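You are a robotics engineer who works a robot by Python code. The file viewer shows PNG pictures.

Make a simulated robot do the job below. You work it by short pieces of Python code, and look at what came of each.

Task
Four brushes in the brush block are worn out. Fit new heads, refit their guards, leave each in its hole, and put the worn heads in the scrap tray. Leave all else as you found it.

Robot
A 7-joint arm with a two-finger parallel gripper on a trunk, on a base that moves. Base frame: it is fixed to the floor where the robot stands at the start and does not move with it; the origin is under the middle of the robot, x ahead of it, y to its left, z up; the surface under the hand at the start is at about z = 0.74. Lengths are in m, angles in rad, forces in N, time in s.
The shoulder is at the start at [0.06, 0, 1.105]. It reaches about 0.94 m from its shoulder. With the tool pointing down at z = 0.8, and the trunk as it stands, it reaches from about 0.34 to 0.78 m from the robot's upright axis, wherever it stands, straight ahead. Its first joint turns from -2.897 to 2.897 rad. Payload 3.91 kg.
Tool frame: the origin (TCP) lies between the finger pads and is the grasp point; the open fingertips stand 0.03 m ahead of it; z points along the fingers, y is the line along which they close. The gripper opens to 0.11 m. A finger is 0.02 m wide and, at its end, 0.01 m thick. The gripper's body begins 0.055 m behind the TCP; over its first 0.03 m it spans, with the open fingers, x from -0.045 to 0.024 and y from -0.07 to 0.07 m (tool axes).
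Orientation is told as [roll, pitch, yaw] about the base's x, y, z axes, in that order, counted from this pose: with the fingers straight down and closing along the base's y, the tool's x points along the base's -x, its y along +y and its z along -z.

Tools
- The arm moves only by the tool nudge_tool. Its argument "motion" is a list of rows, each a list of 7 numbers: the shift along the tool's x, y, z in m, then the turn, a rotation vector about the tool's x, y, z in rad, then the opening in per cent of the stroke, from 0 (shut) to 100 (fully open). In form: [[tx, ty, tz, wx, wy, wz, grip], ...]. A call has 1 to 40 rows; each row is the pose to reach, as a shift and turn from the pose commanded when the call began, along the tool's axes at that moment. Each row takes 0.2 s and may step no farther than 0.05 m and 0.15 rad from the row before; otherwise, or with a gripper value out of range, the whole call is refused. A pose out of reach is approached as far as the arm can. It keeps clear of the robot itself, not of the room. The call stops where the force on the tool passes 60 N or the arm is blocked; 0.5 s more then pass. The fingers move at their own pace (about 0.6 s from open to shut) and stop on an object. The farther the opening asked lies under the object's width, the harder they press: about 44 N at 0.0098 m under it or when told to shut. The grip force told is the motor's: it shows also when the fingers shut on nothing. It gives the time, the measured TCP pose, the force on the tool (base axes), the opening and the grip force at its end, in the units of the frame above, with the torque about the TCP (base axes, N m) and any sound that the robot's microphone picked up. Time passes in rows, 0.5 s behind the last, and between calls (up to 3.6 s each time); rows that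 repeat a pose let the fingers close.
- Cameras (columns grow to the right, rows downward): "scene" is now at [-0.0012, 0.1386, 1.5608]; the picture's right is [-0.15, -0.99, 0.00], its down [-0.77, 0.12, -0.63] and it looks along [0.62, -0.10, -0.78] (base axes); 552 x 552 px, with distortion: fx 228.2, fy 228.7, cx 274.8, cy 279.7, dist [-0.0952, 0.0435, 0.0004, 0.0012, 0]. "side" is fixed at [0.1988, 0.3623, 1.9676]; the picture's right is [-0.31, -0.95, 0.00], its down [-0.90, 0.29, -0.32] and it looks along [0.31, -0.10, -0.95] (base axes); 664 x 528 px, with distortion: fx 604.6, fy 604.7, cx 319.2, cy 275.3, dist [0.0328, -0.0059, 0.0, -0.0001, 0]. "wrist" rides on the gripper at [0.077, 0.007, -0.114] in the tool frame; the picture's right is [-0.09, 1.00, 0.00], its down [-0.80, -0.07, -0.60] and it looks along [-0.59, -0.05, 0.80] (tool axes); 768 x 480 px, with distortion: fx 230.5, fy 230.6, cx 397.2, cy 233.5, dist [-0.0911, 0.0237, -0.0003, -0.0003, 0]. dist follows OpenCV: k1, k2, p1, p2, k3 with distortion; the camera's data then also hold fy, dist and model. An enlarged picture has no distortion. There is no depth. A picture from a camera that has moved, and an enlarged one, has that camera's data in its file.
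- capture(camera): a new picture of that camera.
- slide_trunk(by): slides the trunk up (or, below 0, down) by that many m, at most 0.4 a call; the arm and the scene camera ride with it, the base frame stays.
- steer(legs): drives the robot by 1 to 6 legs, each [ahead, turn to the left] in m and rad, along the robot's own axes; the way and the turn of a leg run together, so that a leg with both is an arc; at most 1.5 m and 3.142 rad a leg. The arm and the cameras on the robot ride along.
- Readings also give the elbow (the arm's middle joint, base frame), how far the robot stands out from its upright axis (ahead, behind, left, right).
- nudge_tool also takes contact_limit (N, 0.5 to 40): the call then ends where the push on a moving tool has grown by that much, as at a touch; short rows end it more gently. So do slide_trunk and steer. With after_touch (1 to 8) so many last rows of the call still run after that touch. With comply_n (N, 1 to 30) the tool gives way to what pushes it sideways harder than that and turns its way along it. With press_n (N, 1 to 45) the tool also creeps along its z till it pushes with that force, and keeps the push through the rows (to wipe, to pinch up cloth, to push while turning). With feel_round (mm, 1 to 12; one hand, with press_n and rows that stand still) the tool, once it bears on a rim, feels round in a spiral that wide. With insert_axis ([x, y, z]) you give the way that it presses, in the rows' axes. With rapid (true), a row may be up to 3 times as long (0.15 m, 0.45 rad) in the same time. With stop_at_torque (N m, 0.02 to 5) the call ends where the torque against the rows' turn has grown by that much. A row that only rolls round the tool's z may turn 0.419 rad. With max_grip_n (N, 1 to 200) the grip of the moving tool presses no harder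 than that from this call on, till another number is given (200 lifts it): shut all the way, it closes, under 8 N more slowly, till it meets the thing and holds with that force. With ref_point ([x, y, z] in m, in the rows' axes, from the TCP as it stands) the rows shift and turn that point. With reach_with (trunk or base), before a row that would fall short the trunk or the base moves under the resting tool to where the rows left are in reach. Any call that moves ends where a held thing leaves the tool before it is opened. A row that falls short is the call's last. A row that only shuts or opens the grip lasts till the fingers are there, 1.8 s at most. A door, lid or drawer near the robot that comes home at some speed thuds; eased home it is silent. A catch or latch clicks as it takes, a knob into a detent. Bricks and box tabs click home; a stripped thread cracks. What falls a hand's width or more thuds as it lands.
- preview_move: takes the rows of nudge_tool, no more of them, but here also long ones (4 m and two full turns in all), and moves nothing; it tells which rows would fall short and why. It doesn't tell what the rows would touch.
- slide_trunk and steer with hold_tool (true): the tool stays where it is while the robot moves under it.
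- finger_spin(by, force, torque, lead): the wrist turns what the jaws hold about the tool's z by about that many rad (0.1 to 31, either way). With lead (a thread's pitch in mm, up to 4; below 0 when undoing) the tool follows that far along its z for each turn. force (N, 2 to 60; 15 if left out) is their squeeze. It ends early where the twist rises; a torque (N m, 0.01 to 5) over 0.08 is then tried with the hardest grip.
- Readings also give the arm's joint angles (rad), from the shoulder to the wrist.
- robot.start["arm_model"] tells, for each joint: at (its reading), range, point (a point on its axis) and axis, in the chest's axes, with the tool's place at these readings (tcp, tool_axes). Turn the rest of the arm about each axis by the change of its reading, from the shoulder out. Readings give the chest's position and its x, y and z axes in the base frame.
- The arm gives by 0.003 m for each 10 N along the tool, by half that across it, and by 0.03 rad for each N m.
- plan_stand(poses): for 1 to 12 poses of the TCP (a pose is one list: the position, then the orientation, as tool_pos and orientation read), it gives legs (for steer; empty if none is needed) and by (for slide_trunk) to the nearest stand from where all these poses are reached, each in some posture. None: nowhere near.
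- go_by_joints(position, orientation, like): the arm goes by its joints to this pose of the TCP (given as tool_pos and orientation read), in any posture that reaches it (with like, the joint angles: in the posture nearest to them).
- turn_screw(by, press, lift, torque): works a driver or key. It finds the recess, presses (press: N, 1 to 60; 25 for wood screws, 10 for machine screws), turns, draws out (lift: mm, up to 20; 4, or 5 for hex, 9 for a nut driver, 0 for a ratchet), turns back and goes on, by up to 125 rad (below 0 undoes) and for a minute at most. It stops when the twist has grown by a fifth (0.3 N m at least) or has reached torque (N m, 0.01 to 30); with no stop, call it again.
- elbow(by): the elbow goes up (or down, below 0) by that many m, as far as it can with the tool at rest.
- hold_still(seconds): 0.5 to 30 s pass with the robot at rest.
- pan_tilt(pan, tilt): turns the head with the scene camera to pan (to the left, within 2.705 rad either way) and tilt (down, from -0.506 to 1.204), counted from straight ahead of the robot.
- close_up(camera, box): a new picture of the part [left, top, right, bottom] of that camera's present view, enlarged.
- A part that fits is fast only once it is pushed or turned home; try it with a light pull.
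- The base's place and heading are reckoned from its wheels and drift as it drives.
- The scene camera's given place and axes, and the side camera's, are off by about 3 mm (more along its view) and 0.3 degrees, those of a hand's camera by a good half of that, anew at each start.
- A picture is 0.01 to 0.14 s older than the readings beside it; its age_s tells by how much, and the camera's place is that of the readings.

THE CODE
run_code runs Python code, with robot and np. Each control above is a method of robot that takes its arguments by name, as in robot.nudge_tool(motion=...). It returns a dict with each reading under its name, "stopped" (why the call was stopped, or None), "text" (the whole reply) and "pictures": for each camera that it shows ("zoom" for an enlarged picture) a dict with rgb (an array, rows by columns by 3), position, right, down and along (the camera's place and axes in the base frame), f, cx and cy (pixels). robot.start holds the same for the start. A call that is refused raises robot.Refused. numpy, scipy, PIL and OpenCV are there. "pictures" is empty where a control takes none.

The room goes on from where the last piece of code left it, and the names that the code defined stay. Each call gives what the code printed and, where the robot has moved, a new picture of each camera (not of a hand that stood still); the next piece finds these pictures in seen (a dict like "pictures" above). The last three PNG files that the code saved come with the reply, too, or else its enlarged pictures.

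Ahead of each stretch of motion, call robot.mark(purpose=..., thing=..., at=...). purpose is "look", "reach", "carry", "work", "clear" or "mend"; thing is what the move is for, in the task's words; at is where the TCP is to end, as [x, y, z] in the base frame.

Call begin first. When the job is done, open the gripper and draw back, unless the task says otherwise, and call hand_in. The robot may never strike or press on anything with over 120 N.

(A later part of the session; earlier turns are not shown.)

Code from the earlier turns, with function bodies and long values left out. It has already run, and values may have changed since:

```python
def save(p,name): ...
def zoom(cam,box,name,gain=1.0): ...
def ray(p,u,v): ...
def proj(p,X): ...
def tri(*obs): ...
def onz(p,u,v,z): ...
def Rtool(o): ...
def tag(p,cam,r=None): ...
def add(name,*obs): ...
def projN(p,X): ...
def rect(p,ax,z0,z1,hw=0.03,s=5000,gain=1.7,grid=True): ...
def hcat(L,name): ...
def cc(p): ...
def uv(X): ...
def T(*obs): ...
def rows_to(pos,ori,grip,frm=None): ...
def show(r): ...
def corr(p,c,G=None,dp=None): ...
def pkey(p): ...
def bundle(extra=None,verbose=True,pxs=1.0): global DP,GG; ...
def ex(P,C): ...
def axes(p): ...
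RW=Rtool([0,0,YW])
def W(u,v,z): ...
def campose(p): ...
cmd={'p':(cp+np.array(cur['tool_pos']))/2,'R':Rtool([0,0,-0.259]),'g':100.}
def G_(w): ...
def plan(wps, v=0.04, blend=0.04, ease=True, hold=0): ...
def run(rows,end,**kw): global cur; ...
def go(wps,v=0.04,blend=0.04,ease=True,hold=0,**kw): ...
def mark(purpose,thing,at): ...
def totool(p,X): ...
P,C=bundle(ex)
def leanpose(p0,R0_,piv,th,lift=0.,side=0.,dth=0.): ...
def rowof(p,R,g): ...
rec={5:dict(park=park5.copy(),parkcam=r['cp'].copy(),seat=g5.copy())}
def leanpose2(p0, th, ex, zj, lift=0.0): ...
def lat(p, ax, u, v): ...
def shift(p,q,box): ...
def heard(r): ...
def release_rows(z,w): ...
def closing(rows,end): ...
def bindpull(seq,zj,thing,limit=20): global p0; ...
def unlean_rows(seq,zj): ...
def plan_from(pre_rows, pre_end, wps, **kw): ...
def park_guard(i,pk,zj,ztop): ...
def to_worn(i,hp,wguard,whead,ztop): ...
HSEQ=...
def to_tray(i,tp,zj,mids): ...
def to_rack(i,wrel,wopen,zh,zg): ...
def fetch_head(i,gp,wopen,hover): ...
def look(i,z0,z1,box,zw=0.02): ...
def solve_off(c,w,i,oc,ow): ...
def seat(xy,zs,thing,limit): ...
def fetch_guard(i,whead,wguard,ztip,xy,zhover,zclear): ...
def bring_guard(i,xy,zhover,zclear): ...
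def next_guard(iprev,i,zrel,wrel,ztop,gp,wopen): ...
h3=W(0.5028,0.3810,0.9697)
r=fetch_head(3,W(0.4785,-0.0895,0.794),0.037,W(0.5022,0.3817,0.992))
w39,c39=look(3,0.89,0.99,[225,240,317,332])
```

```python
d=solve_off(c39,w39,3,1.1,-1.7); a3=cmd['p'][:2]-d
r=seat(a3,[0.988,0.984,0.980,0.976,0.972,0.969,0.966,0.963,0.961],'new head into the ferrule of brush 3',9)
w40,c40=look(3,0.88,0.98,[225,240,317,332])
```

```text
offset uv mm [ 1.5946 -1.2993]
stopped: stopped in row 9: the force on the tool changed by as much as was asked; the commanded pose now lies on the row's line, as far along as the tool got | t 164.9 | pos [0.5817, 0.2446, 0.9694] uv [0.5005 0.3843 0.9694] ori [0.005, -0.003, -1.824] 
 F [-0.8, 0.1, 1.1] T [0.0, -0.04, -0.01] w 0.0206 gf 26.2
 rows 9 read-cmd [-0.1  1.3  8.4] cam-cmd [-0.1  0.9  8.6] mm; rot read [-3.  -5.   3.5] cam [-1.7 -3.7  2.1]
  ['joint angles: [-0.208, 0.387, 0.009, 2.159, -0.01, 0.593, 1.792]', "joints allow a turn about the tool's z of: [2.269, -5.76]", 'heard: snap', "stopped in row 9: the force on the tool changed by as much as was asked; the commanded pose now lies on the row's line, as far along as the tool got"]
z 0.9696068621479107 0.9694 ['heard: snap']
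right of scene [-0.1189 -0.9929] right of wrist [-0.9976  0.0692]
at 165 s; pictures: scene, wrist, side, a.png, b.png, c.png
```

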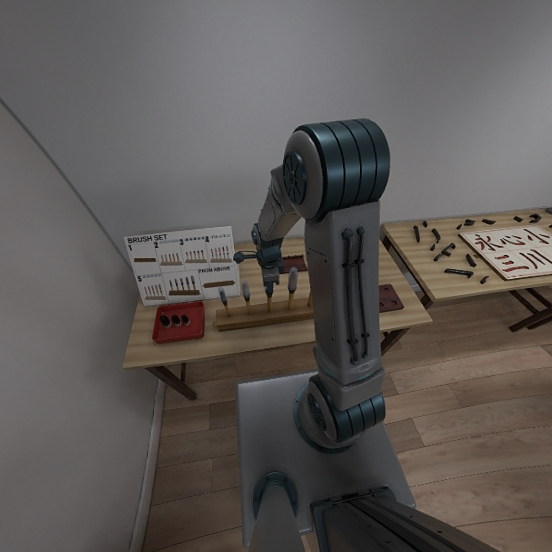

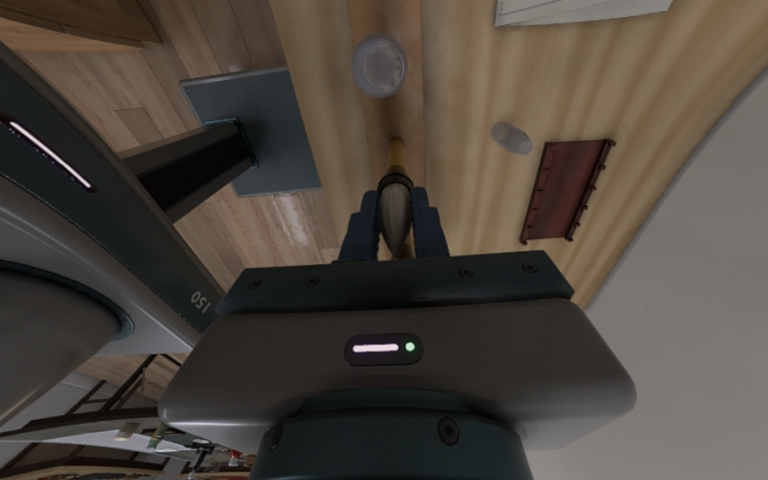

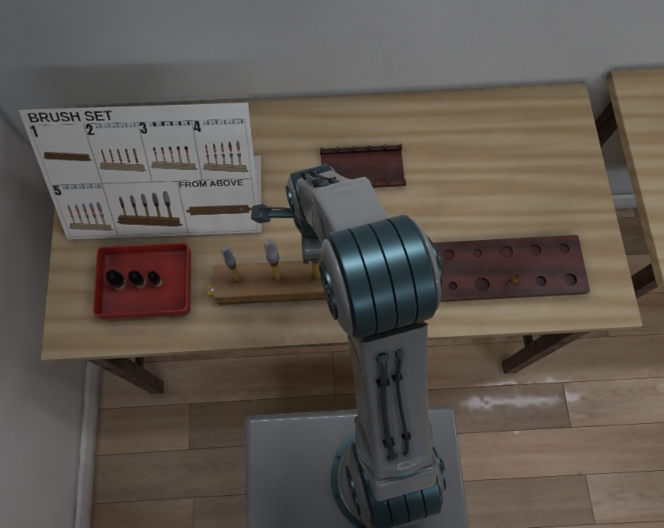

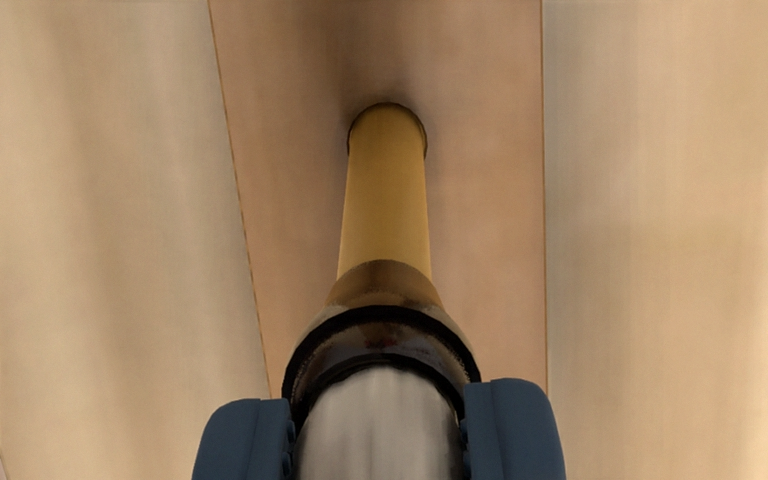

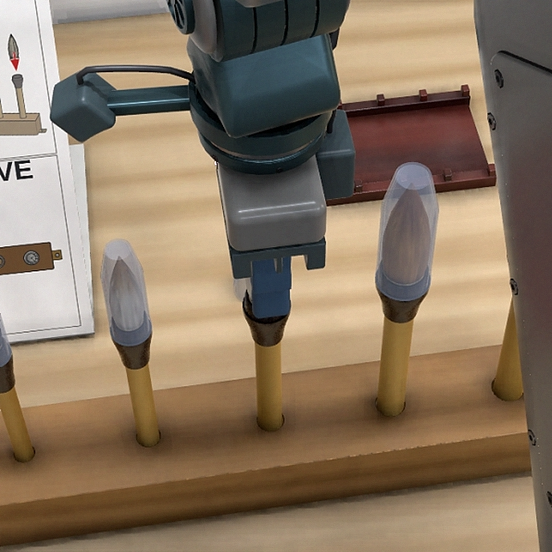

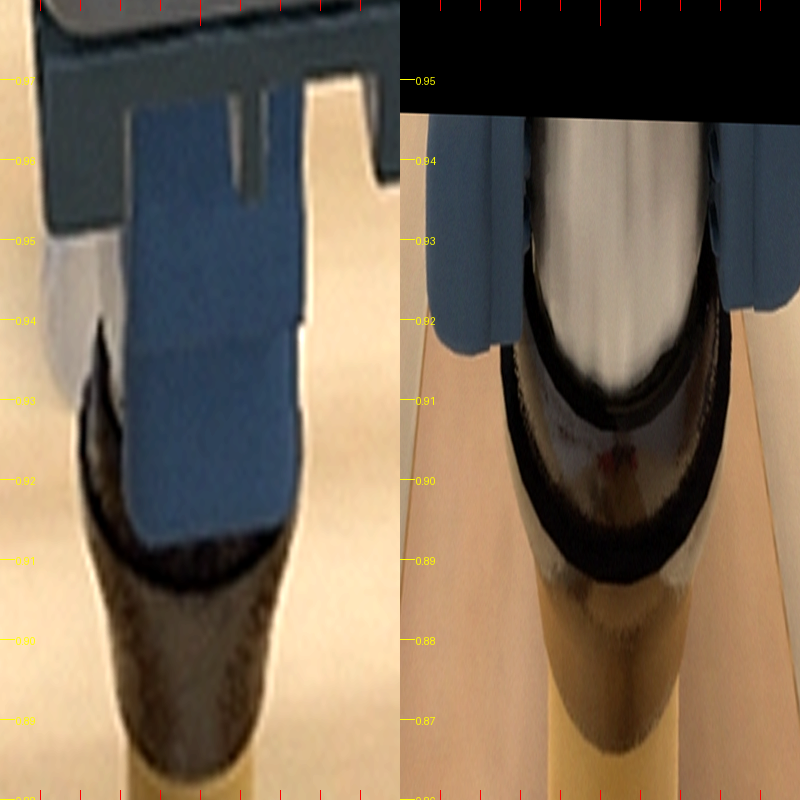

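```python
r=fetch_guard(3,0.042,0.044,1.004,None,None,None)
if abs(r['gripper_width']-0.0284)<0.001:
    r=bring_guard(3,W(0.5015,0.3817,0)[:2],1.030,1.064)
    w41,c41=look(3,0.90,1.01,[225,235,317,327])
```

```text
stopped: None | t 169.5 | pos [0.7251, 0.199, 0.79] uv [0.6508 0.3766 0.79  ] ori [-0.002, 0.001, -1.826] 
 F [0.9, -0.6, -0.2] T [0.0, -0.03, 0.0] w 0.0283 gf 16.9
 rows 15 read-cmd [0.8 1.6 0.1] cam-cmd [0.1 1.5 0.6] mm; rot read [1.  2.  1.5] cam [2.1 3.1 0.7]
  ['joint angles: [-0.147, 1.007, -0.009, 1.599, 0.016, 0.538, 1.698]', "joints allow a turn about the tool's z of: [2.094, -5.585]"]
stopped: None | t 172.5 | pos [0.5824, 0.2439, 1.03] uv [0.5014 0.3838 1.03  ] ori [-0.002, 0.001, -1.826] 
 F [0.0, 0.1, 0.9] T [0.01, -0.02, -0.01] w 0.0283 gf 17.2
 rows 13 read-cmd [-0.1  2.1  0. ] cam-cmd [-0.7  0.6  0.1] mm; rot read [1.  2.  1.5] cam [0.  3.  0.2]
  ['joint angles: [-0.229, 0.269, -0.021, 2.11, 0.01, 0.764, 1.772]', "joints allow a turn about the tool's z of: [2.269, -5.76]"]
right of scene [-0.1193 -0.9929] right of wrist [-0.9963  0.0862]
at 172 s; pictures: scene, wrist, side, a.png, b.png, c.png
```

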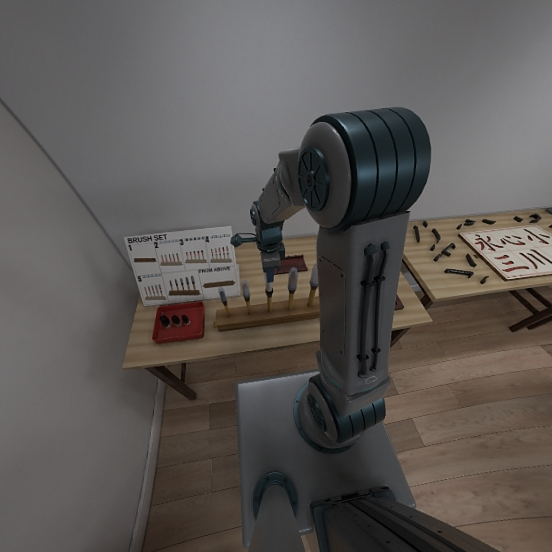

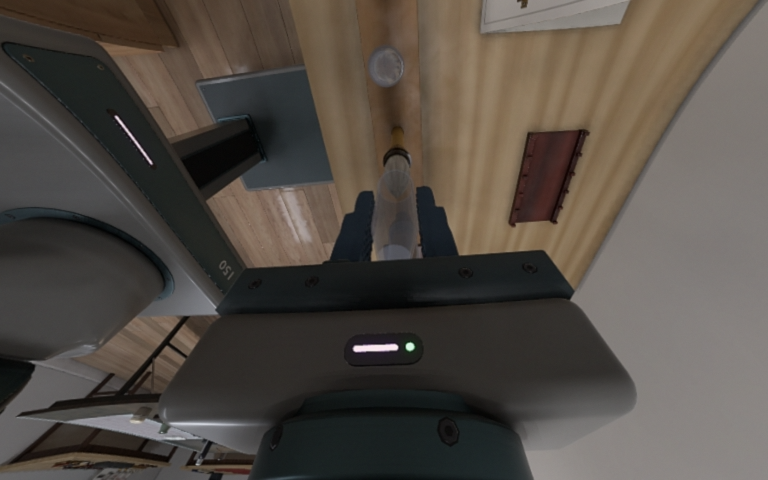

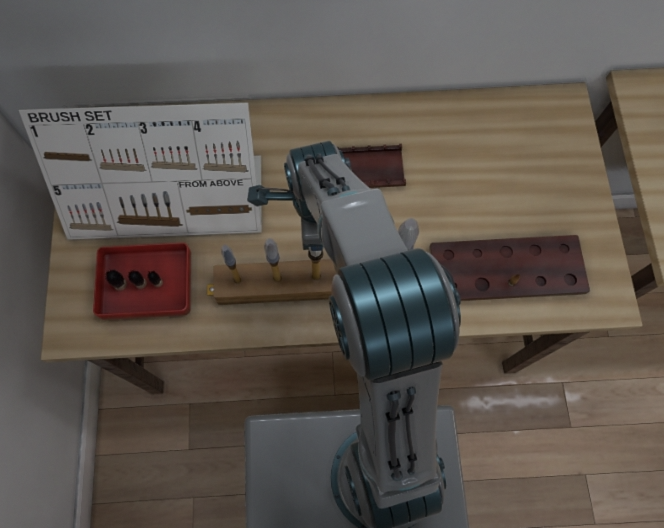

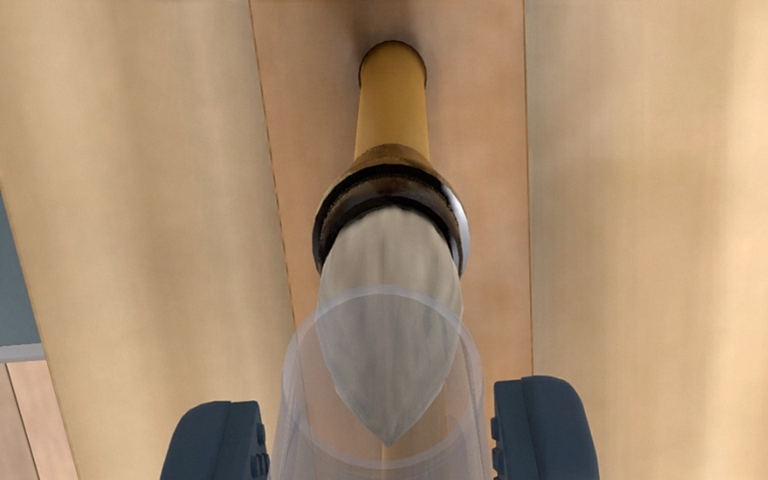

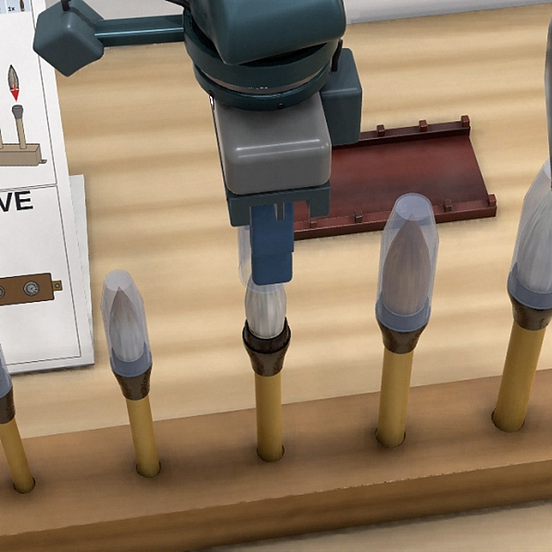

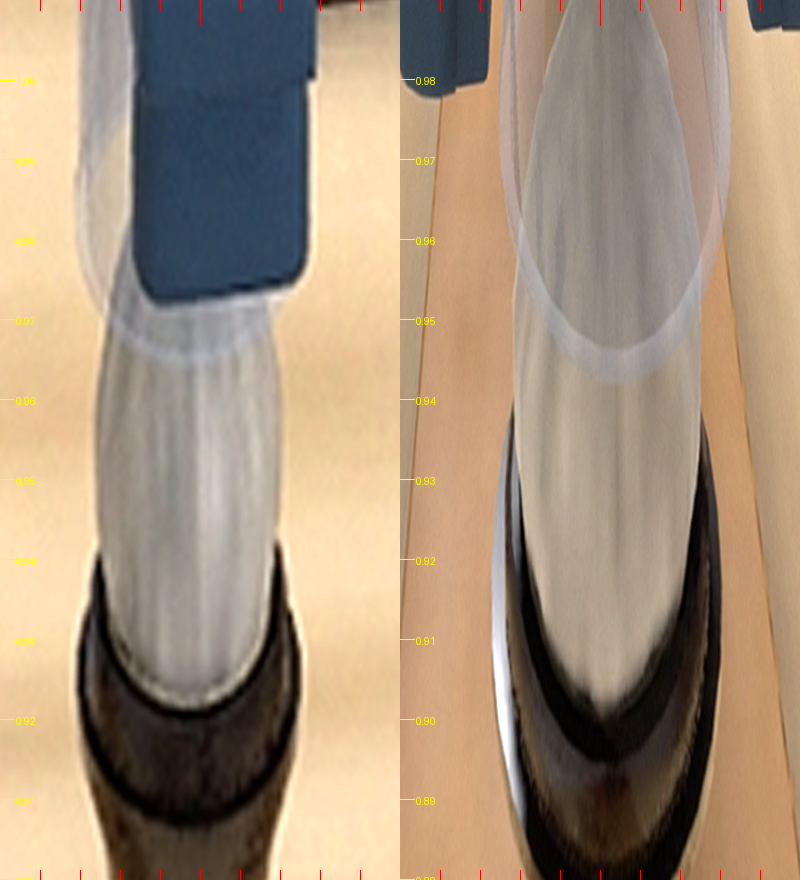

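```python
d=solve_off(c41,w41,3,-0.25,1.2); b3=cmd['p'][:2]-d
r=seat(b3,[1.021,1.008,0.996,0.988,0.984,0.980,0.976,0.973,0.970,0.968,0.9665,0.9665],'guard onto the ferrule of brush 3',12)
w42,c42=look(3,0.88,0.98,[225,240,317,332])
```

```text
offset uv mm [-1.1705  0.3925]
stopped: stopped in row 11: the force on the tool changed by as much as was asked; the commanded pose now lies on the row's line, as far along as the tool got | t 176.0 | pos [0.5826, 0.2423, 0.9749] uv [0.502  0.3823 0.9749] ori [0.001, 0.001, -1.826] 
 F [0.1, -0.5, 3.7] T [0.03, -0.01, -0.03] w 0.0283 gf 16.6
 rows 12 read-cmd [-0.7  1.   8.4] cam-cmd [0.3 2.1 7.7] mm; rot read [ 1.  -1.   1.5] cam [1.3 2.1 0.9]
  ['joint angles: [-0.202, 0.38, 0.007, 2.149, 0.0, 0.614, 1.778]', "joints allow a turn about the tool's z of: [2.269, -5.76]", 'heard: snap', "stopped in row 11: the force on the tool changed by as much as was asked; the commanded pose now lies on the row's line, as far along as the tool got"]
z 0.9742116468606177 0.9749 ['heard: snap']
right of scene [-0.1187 -0.9929] right of wrist [-0.9938  0.1109]
at 176 s; pictures: scene, wrist, side, a.png, b.png, c.png
```

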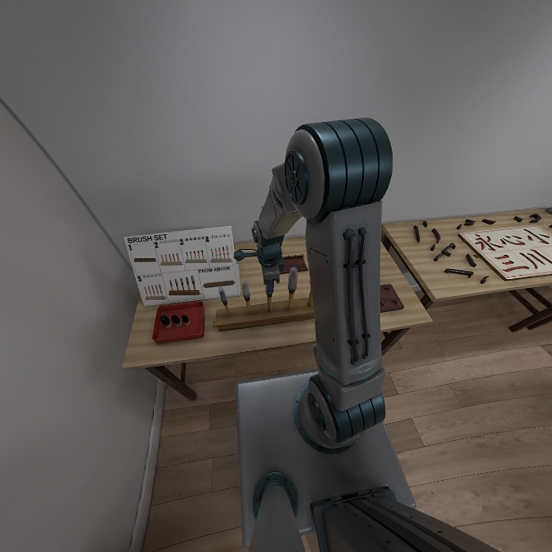

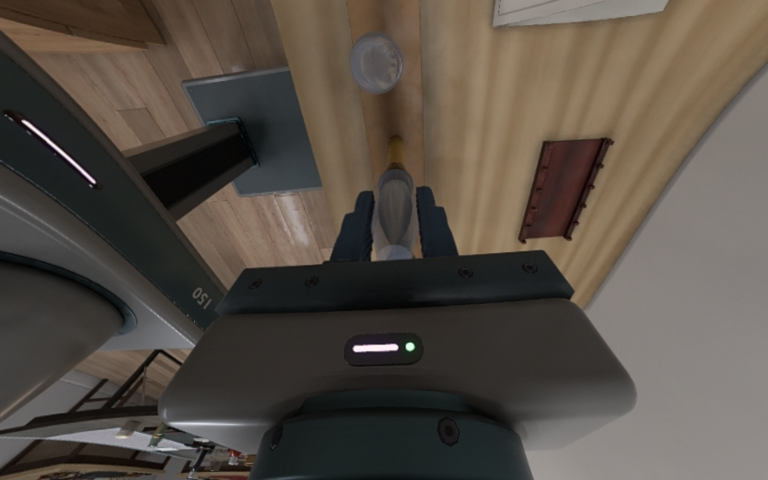

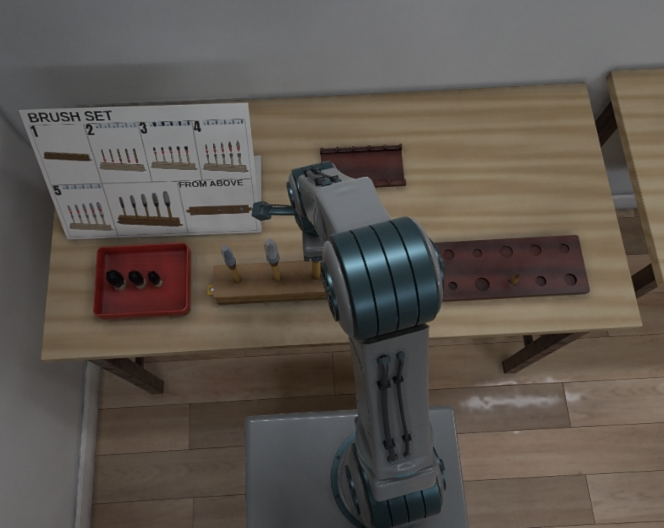

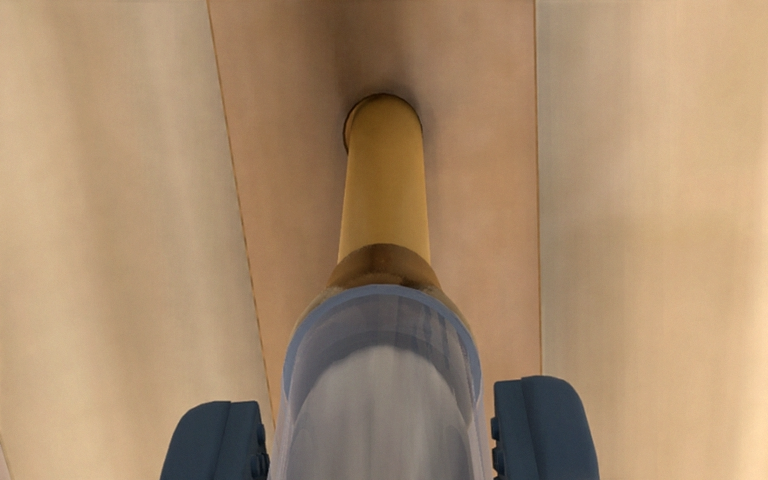

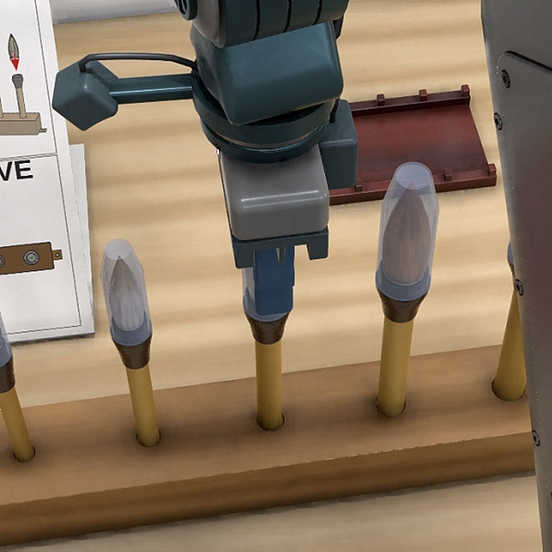

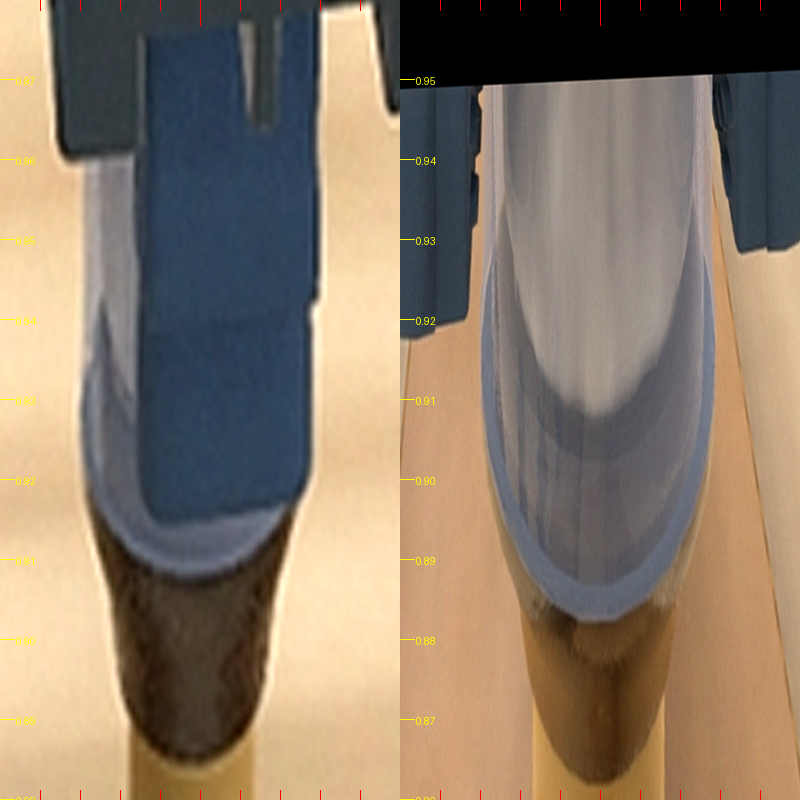

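```python
g1=W(0.5026,0.5405,0.953); rec[1]=dict(seat=g1.copy())
x0=cmd['p'][:2].copy()
mark('clear','guard of brush 3',np.r_[x0,1.055])
rows0=[rowof(cmd['p'],RW,G_(0.046))]; cmd['g']=G_(0.046)
rows,end=plan([(np.r_[x0,1.064],None,None),(np.r_[g1[:2],1.04],None,G_(0.040)),(g1,None,G_(0.036))],v=0.04,blend=[0.022,0.035])
mark('reach','guard of brush 1',g1)
r=run(rows0+rows,end)
w43=tag(zoom('wrist',[300,130,500,270],'a.png',1.5),'wrist')
c43=tag(zoom('scene',[190,245,282,337],'b.png',1.9),'scene')
```

```text
stopped: None | t 179.1 | pos [0.622, 0.396, 0.9526] uv [0.5011 0.5409 0.9526] ori [0.002, -0.001, -1.827] 
 F [0.1, -1.1, 0.8] T [0.0, 0.0, -0.01] w 0.0369 gf 0.1
 rows 12 read-cmd [-1.5  0.4 -0.4] cam-cmd [-0.5  1.   0.5] mm; rot read [-1.  -2.   0.5] cam [-3.3 -0.6 -0.5]
  ['joint angles: [-0.506, 0.531, 0.056, 1.96, -0.051, 0.651, 2.164]', "joints allow a turn about the tool's z of: [1.745, -6.109]"]
at 179 s; pictures: scene, wrist, side, a.png, b.png
```

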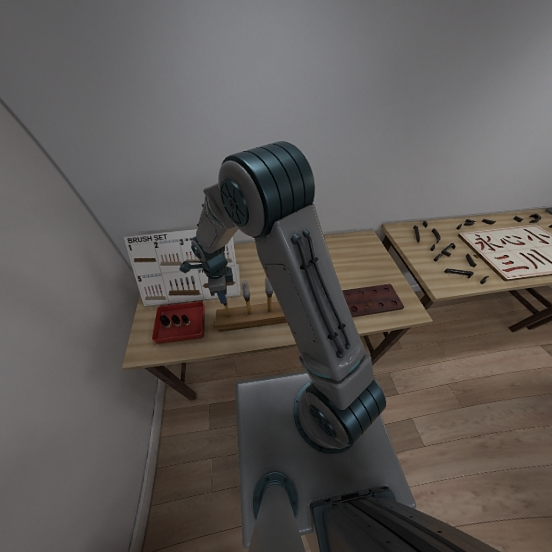

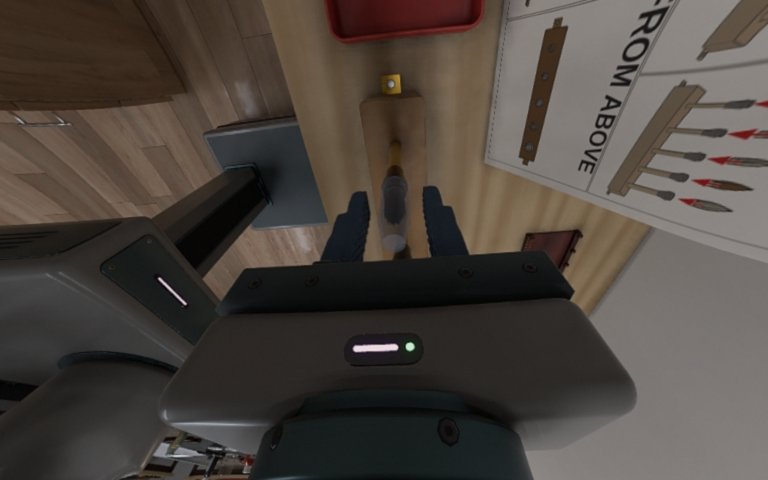

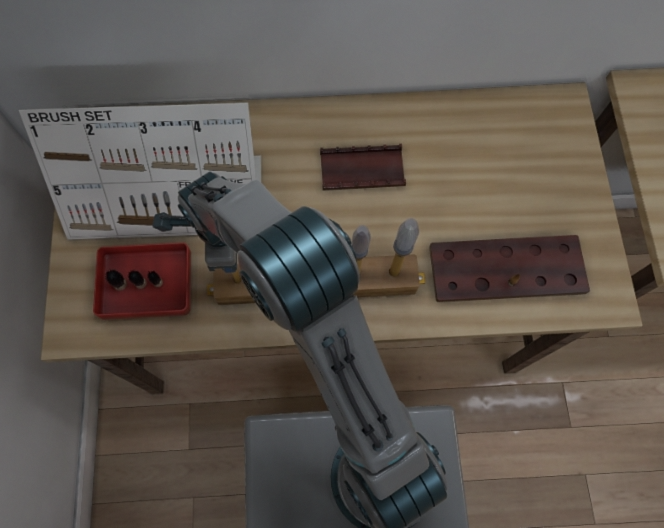

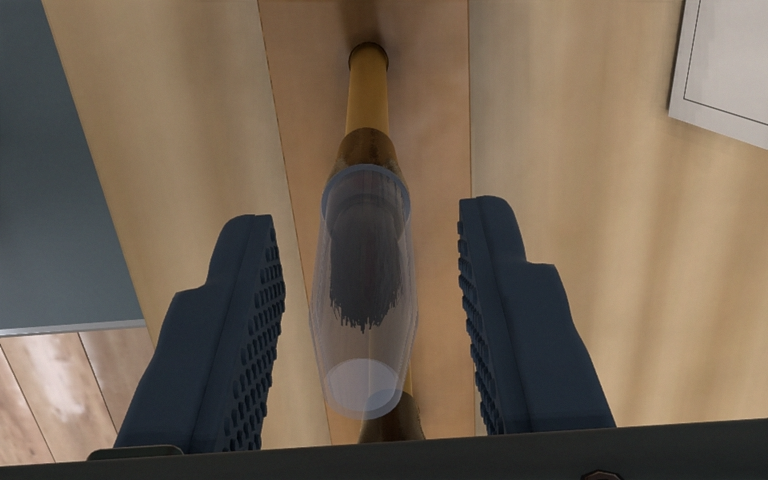

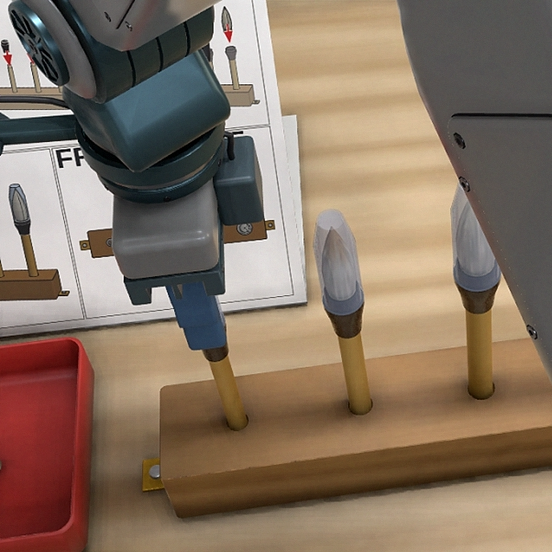

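```python
r=run([rowof(cmd['p'],RW,0.)],(cmd['p'],RW,0.),max_grip_n=20)
p0=cmd['p'].copy()
GSEQ1=[(0.016,0,0),(0.033,0,0),(0.047,0,0),(0.057,0.003,0),(0.064,0.006,0),(0.067,0.008,0.002),(0.067,0.008,0.005),(0.064,0.006,0.009)]
if abs(r['gripper_width']-0.0203)<0.001:
    r=bindpull(GSEQ1,0.9145,'guard of brush 1 (lean the brush so it binds, pull off)')
w44=tag(zoom('wrist',[332,130,460,260],'b.png',1.7),'wrist')
c44=tag(zoom('scene',[190,245,282,337],'c.png',1.9),'scene')
```

```text
stopped: None | t 180.8 | pos [0.622, 0.3962, 0.9526] uv [0.501  0.5411 0.9526] ori [0.002, -0.001, -1.828] 
 F [0.2, 0.0, -0.9] T [-0.02, 0.01, 0.0] w 0.0204 gf 16.9
 rows 1 read-cmd [-1.6  0.6 -0.4] cam-cmd [-1.   1.1  0.6] mm; rot read [-1.  -2.  -0.5] cam [-1.9 -0.5 -0.6]
  ['mean force: [-0.05, -0.13, 0.27]', 'joint angles: [-0.506, 0.531, 0.056, 1.96, -0.049, 0.651, 2.164]', "joints allow a turn about the tool's z of: [1.745, -6.109]"]
stopped: None | t 183.0 | pos [0.6343, 0.3942, 0.961] uv [0.5134 0.5423 0.961 ] ori [-0.074, 0.001, -1.827] 
 F [-1.0, 0.4, 0.1] T [0.02, 0.11, 0.0] w 0.0204 gf 17.2
 rows 8 read-cmd [-1.4  1.8 -0.6] cam-cmd [-1.1  1.8 -0.9] mm; rot read [1.  4.  0.5] cam [0.9 4.3 1.7]
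  ['joint angles: [-0.456, 0.562, 0.084, 1.873, -0.009, 0.773, 2.101]', "joints allow a turn about the tool's z of: [1.745, -5.934]", 'heard: pop']
[0.5137 0.5423 0.9607] [0.0009 0.0743 0.0017]
at 183 s; pictures: scene, wrist, side, b.png, c.png
```

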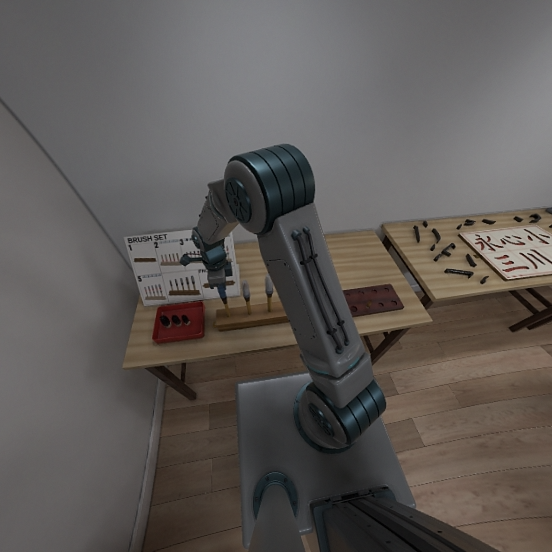

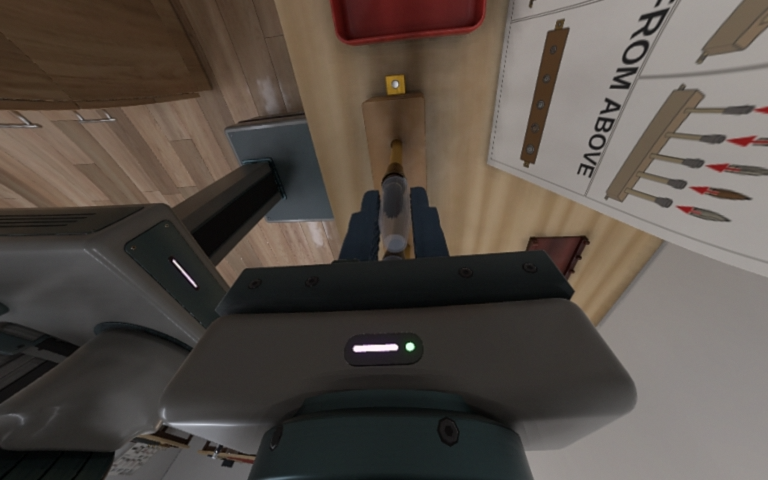

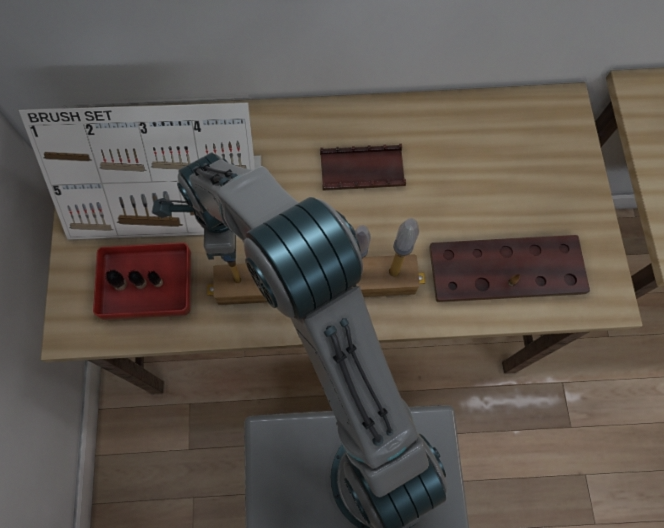

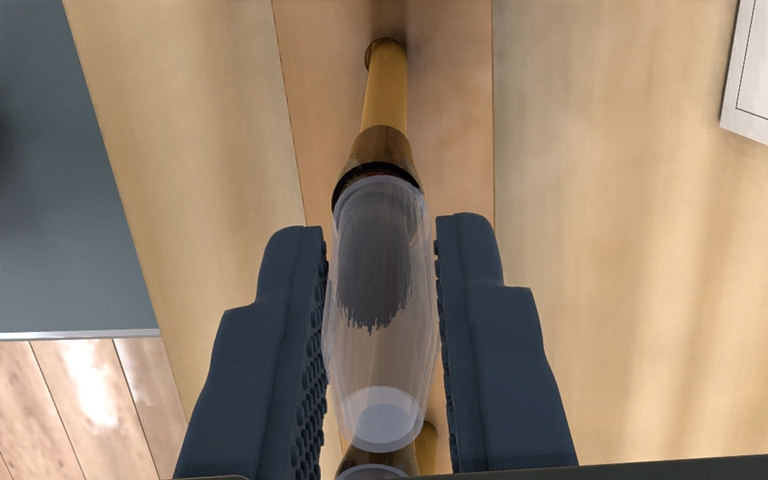

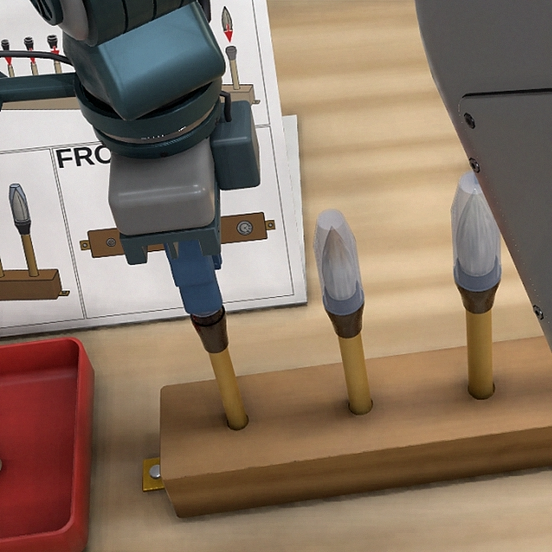

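```python
r=park_guard(1,W(0.65,0.388,0.7835),0.9145,1.04)
w45=tag(zoom('wrist',[332,130,460,260],'a.png',1.7),'wrist')
c45=tag(zoom('scene',[190,245,282,337],'b.png',1.9),'scene')
s45=tag(zoom('side',[190,215,300,302],'c.png',2.0),'side')
```

```text
stopped: None | t 186.7 | pos [0.7273, 0.2112, 0.7938] uv [0.6498 0.3889 0.7938] ori [0.001, -0.003, -1.825] 
 F [-0.9, 0.1, 0.2] T [0.02, -0.02, -0.01] w 0.0204 gf 17.4
 rows 17 read-cmd [-0.2  0.9  0.3] cam-cmd [-1.5  1.2  0.7] mm; rot read [-3.  -1.   2.5] cam [-2.8 -0.2  1.1]
  ['joint angles: [-0.171, 1.0, -0.007, 1.599, 0.007, 0.541, 1.73]', "joints allow a turn about the tool's z of: [2.094, -5.585]"]
stopped: stopped in row 6: the force on the tool changed by as much as was asked; the commanded pose now lies on the row's line, as far along as the tool got | t 188.3 | pos [0.7274, 0.2118, 0.7852] uv [0.6498 0.3895 0.7852] ori [0.003, -0.003, -1.825] 
 F [-0.3, -0.2, 0.3] T [0.01, 0.02, 0.02] w 0.0204 gf 17.0
 rows 6 read-cmd [-0.2  1.5  7.7] cam-cmd [0.3 1.7 7.3] mm; rot read [-3.  -3.   2.5] cam [-1.8 -2.3  1.5]
  ['joint angles: [-0.173, 1.019, -0.009, 1.59, 0.01, 0.531, 1.728]', "joints allow a turn about the tool's z of: [2.094, -5.585]", "stopped in row 6: the force on the tool changed by as much as was asked; the commanded pose now lies on the row's line, as far along as the tool got"]
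touch z 0.784510215320856
at 188 s; pictures: scene, wrist, side, a.png, b.png, c.png
```

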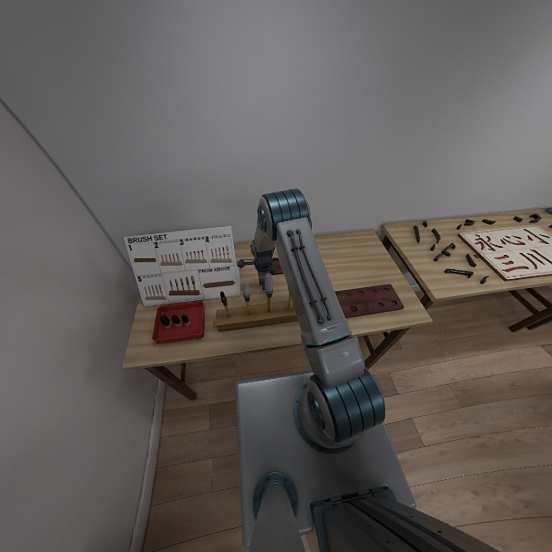

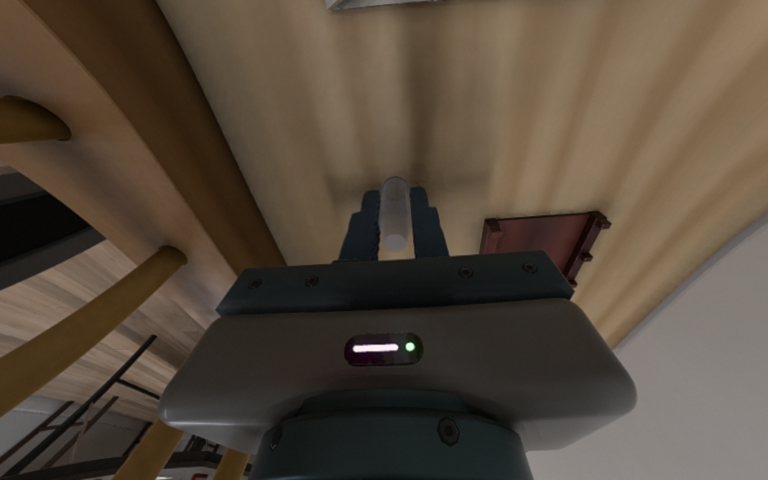

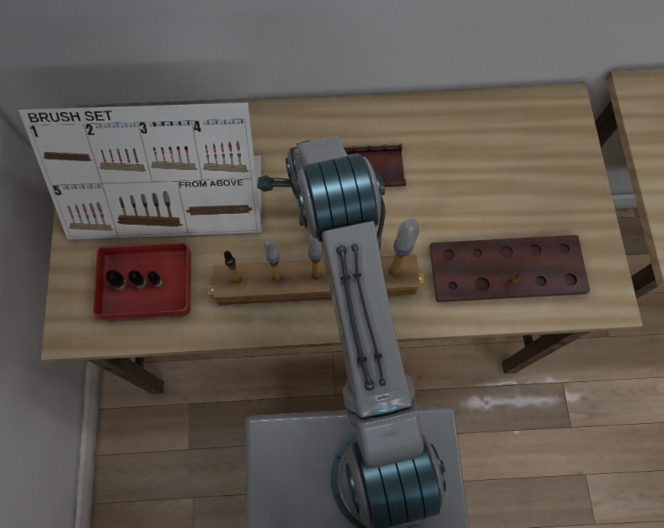

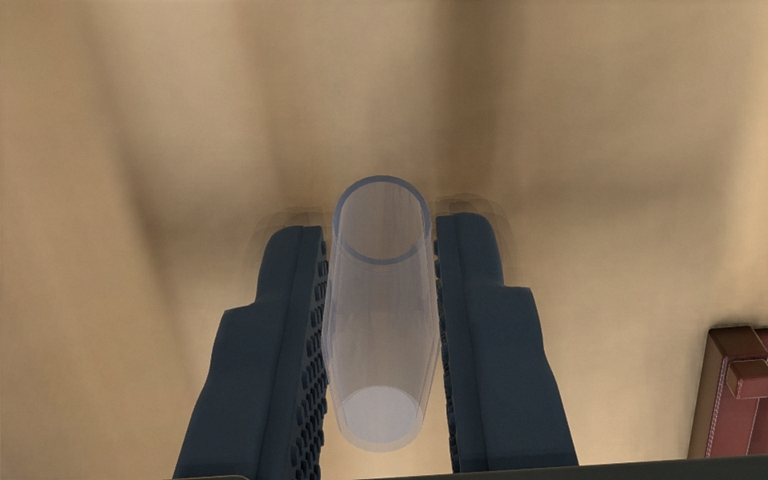

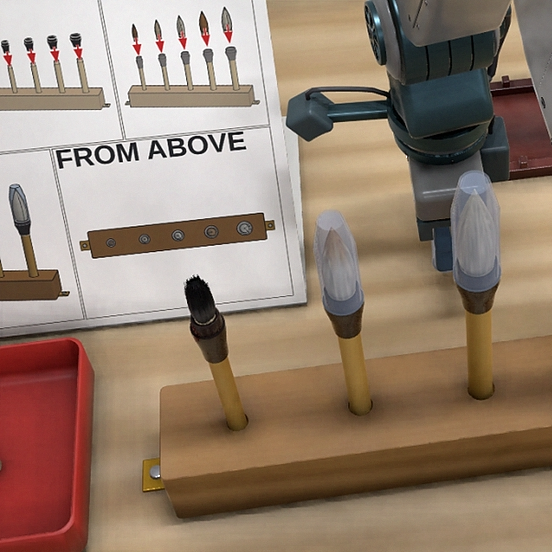

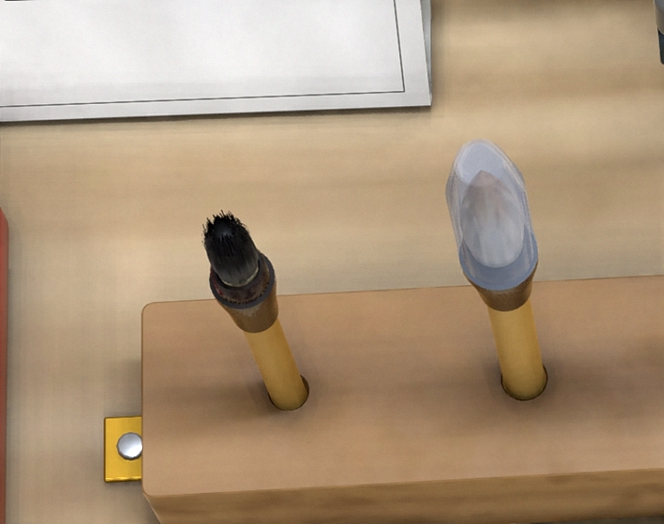

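```python
h1=W(0.5026,0.5405,0.9548)
pk=rec[1]['park']-[0,0,0.0005]; rec[1]['park']=pk
mark('clear','guard of brush 1',pk+[0,0,0.09])
rows0=[rowof(pk,RW,0.),rowof(pk,RW,G_(0.038))]; cmd['g']=G_(0.038)
rows,end=closing(*plan_from(rows0,(pk,RW),[(np.r_[pk[:2],1.042],None,None),(np.r_[h1[:2],1.036],None,G_(0.036)),(h1,None,G_(0.032))],v=0.045,blend=[0.08,0.035]))
mark('reach','worn head of brush 1',h1)
r=run(rows,end,max_grip_n=40)
w46=tag(zoom('wrist',[332,130,460,260],'a.png',1.9),'wrist')
p0=cmd['p'].copy()
HSEQ1=[(0.016,0,0),(0.033,0,0),(0.047,0.003,0),(0.055,0.013,0),(0.060,0.024,0),(0.061,0.030,0.001),(0.061,0.030,0.0035),(0.061,0.030,0.006),(0.061,0.030,0.008)]
if 0.009<r['gripper_width']<0.016:
    r=bindpull(HSEQ1,0.914,'worn head of brush 1 (lean the brush so it binds, pull out)',30)
w47=tag(zoom('wrist',[332,130,460,260],'b.png',1.9),'wrist')
c47=tag(zoom('scene',[190,245,282,337],'c.png',1.9),'scene')
```

```text
stopped: None | t 192.6 | pos [0.6233, 0.3975, 0.9557] uv [0.502  0.5427 0.9557] ori [0.0, -0.001, -1.828] 
 F [0.1, -0.2, 0.7] T [0.03, -0.02, 0.02] w 0.0121 gf 43.8
 rows 17 read-cmd [-0.6  2.2  0.9] cam-cmd [-0.5  1.  -0.7] mm; rot read [-1.   0.  -0.5] cam [ 1.4  1.9 -1.7]
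  ['joint angles: [-0.534, 0.529, 0.017, 1.958, -0.014, 0.654, 2.129]', "joints allow a turn about the tool's z of: [1.745, -6.109]"]
stopped: None | t 194.7 | pos [0.6364, 0.3931, 0.9614] uv [0.5157 0.5418 0.9614] ori [-0.094, 0.004, -1.824] 
 F [-3.1, 1.3, -1.7] T [0.04, 0.07, 0.02] w 0.012 gf 43.9
 rows 9 read-cmd [ 0.5  1.3 -1. ] cam-cmd [-1.7  0.9 -1.5] mm; rot read [4.  3.  3.5] cam [1.7 3.1 1.3]
  ['joint angles: [-0.478, 0.567, 0.047, 1.861, 0.033, 0.792, 2.063]', "joints allow a turn about the tool's z of: [1.745, -5.934]", 'heard: pop']
[0.5136 0.5414 0.9608] [0.0017 0.0941 0.0014]
at 195 s; pictures: scene, wrist, side, a.png, b.png, c.png
```

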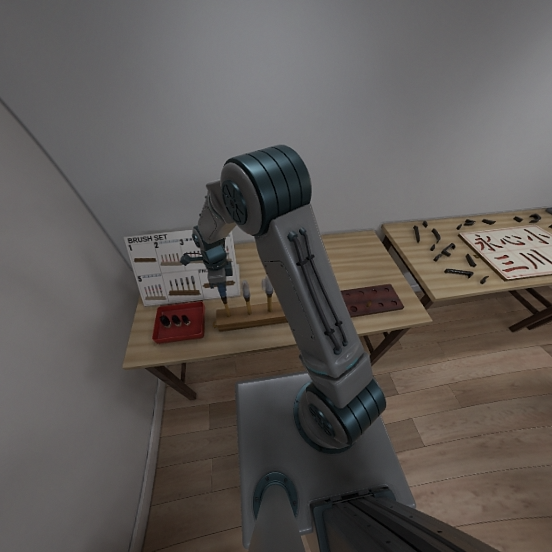

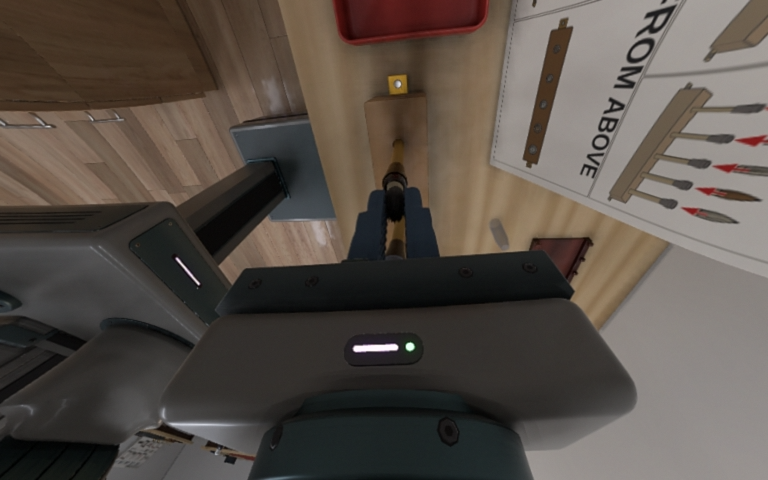

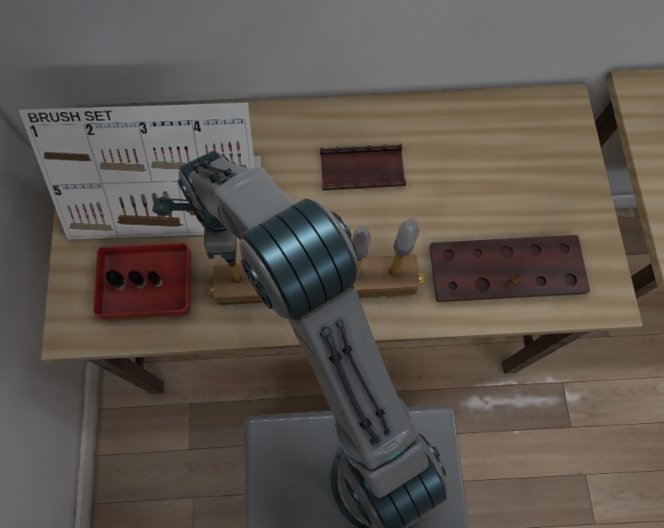

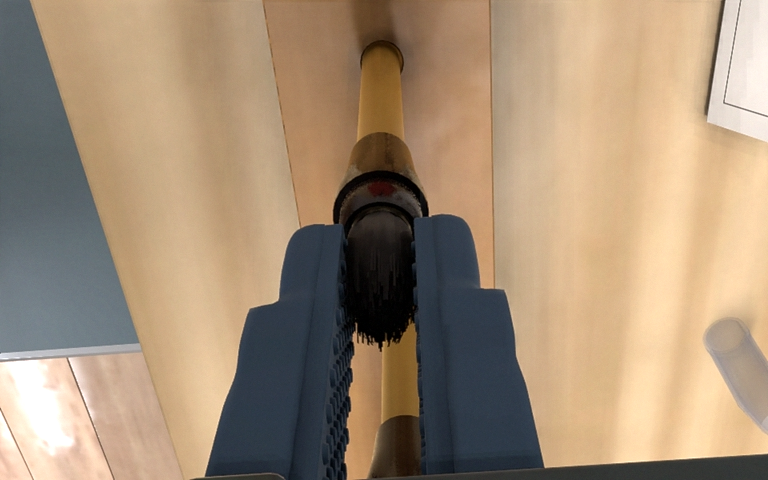

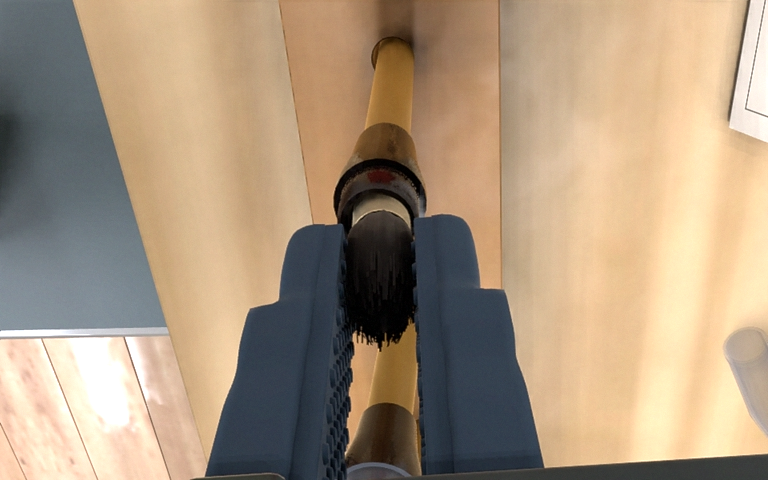

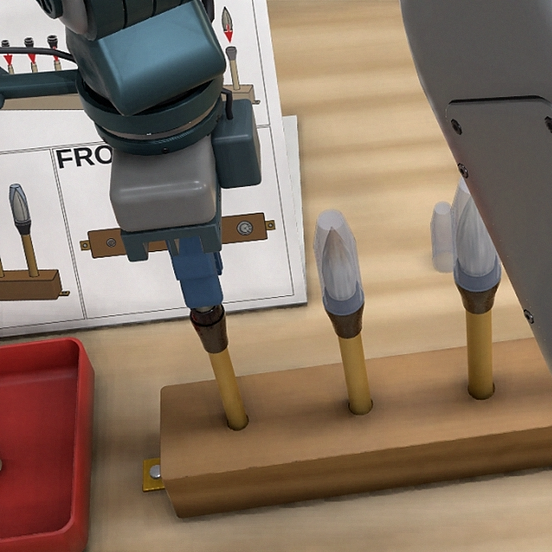

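```python
r=to_tray(1,W(0.522,0.684,0.7922),0.914,[(W(0.5026,0.5405,1.015),None,None),(W(0.522,0.684,1.01),None,None)])
if r['stopped'] and 0.787<cmd['p'][2]<0.797:
    cmd0=cmd['p'].copy()
    r=to_rack(1,0.032,0.035,0.852,0.792)
    w48=tag(zoom('wrist',[332,115,460,200],'b.png',1.8),'wrist')
    print(proj(cc(w48),P['t1']),uv(cmd['p']))
    s48=tag(zoom('side',[85,235,250,322],'a.png',2.0),'side')
```

```text
stopped: None | t 198.3 | pos [0.6787, 0.5296, 0.8018] uv [0.522  0.6846 0.8018] ori [-0.004, 0.001, -1.826] 
 F [0.5, -0.1, 0.0] T [-0.02, 0.03, -0.01] w 0.012 gf 43.9
 rows 15 read-cmd [ 0.   0.6 -0.4] cam-cmd [-0.   1.3  0.9] mm; rot read [1.  4.  1.5] cam [-1.8  4.2  0.8]
  ['joint angles: [-0.728, 1.011, 0.026, 1.534, -0.037, 0.6, 2.342]', "joints allow a turn about the tool's z of: [1.396, -6.109]"]
stopped: stopped in row 5: the force on the tool changed by as much as was asked; the commanded pose now lies on the row's line, as far along as the tool got | t 199.8 | pos [0.6802, 0.5302, 0.7949] uv [0.5233 0.6855 0.7949] ori [-0.002, 0.001, -1.826] 
 F [-0.3, -0.3, 1.3] T [-0.01, -0.08, 0.02] w 0.012 gf 43.8
 rows 6 read-cmd [1.3 1.5 8.7] cam-cmd [0.1 1.2 9.5] mm; rot read [1.  2.  1.5] cam [0.9 3.  1.8]
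  ['joint angles: [-0.73, 1.026, 0.024, 1.525, -0.035, 0.592, 2.34]', "joints allow a turn about the tool's z of: [1.396, -6.109]", "stopped in row 5: the force on the tool changed by as much as was asked; the commanded pose now lies on the row's line, as far along as the tool got"]
touch z 0.7945758591208834
stopped: None | t 205.8 | pos [0.4552, -0.1467, 0.8521] uv [ 0.4775 -0.0263  0.8521] ori [-0.002, 0.002, -1.826] 
 F [-0.1, 1.0, -0.5] T [0.01, -0.01, 0.01] w 0.0351 gf 0.1
 rows 26 read-cmd [-0.   0.3  0.1] cam-cmd [-2.3  0.5 -0.8] mm; rot read [2.  2.  1.5] cam [3.2 2.4 1.8]
  ['joint angles: [0.52, 0.803, -0.251, 1.861, 0.367, 0.525, 0.552]', "joints allow a turn about the tool's z of: [2.967, -4.712]"]
[399.679 442.611] [ 0.4775 -0.0266  0.852 ]
at 206 s; pictures: scene, wrist, side, b.png, a.png
```

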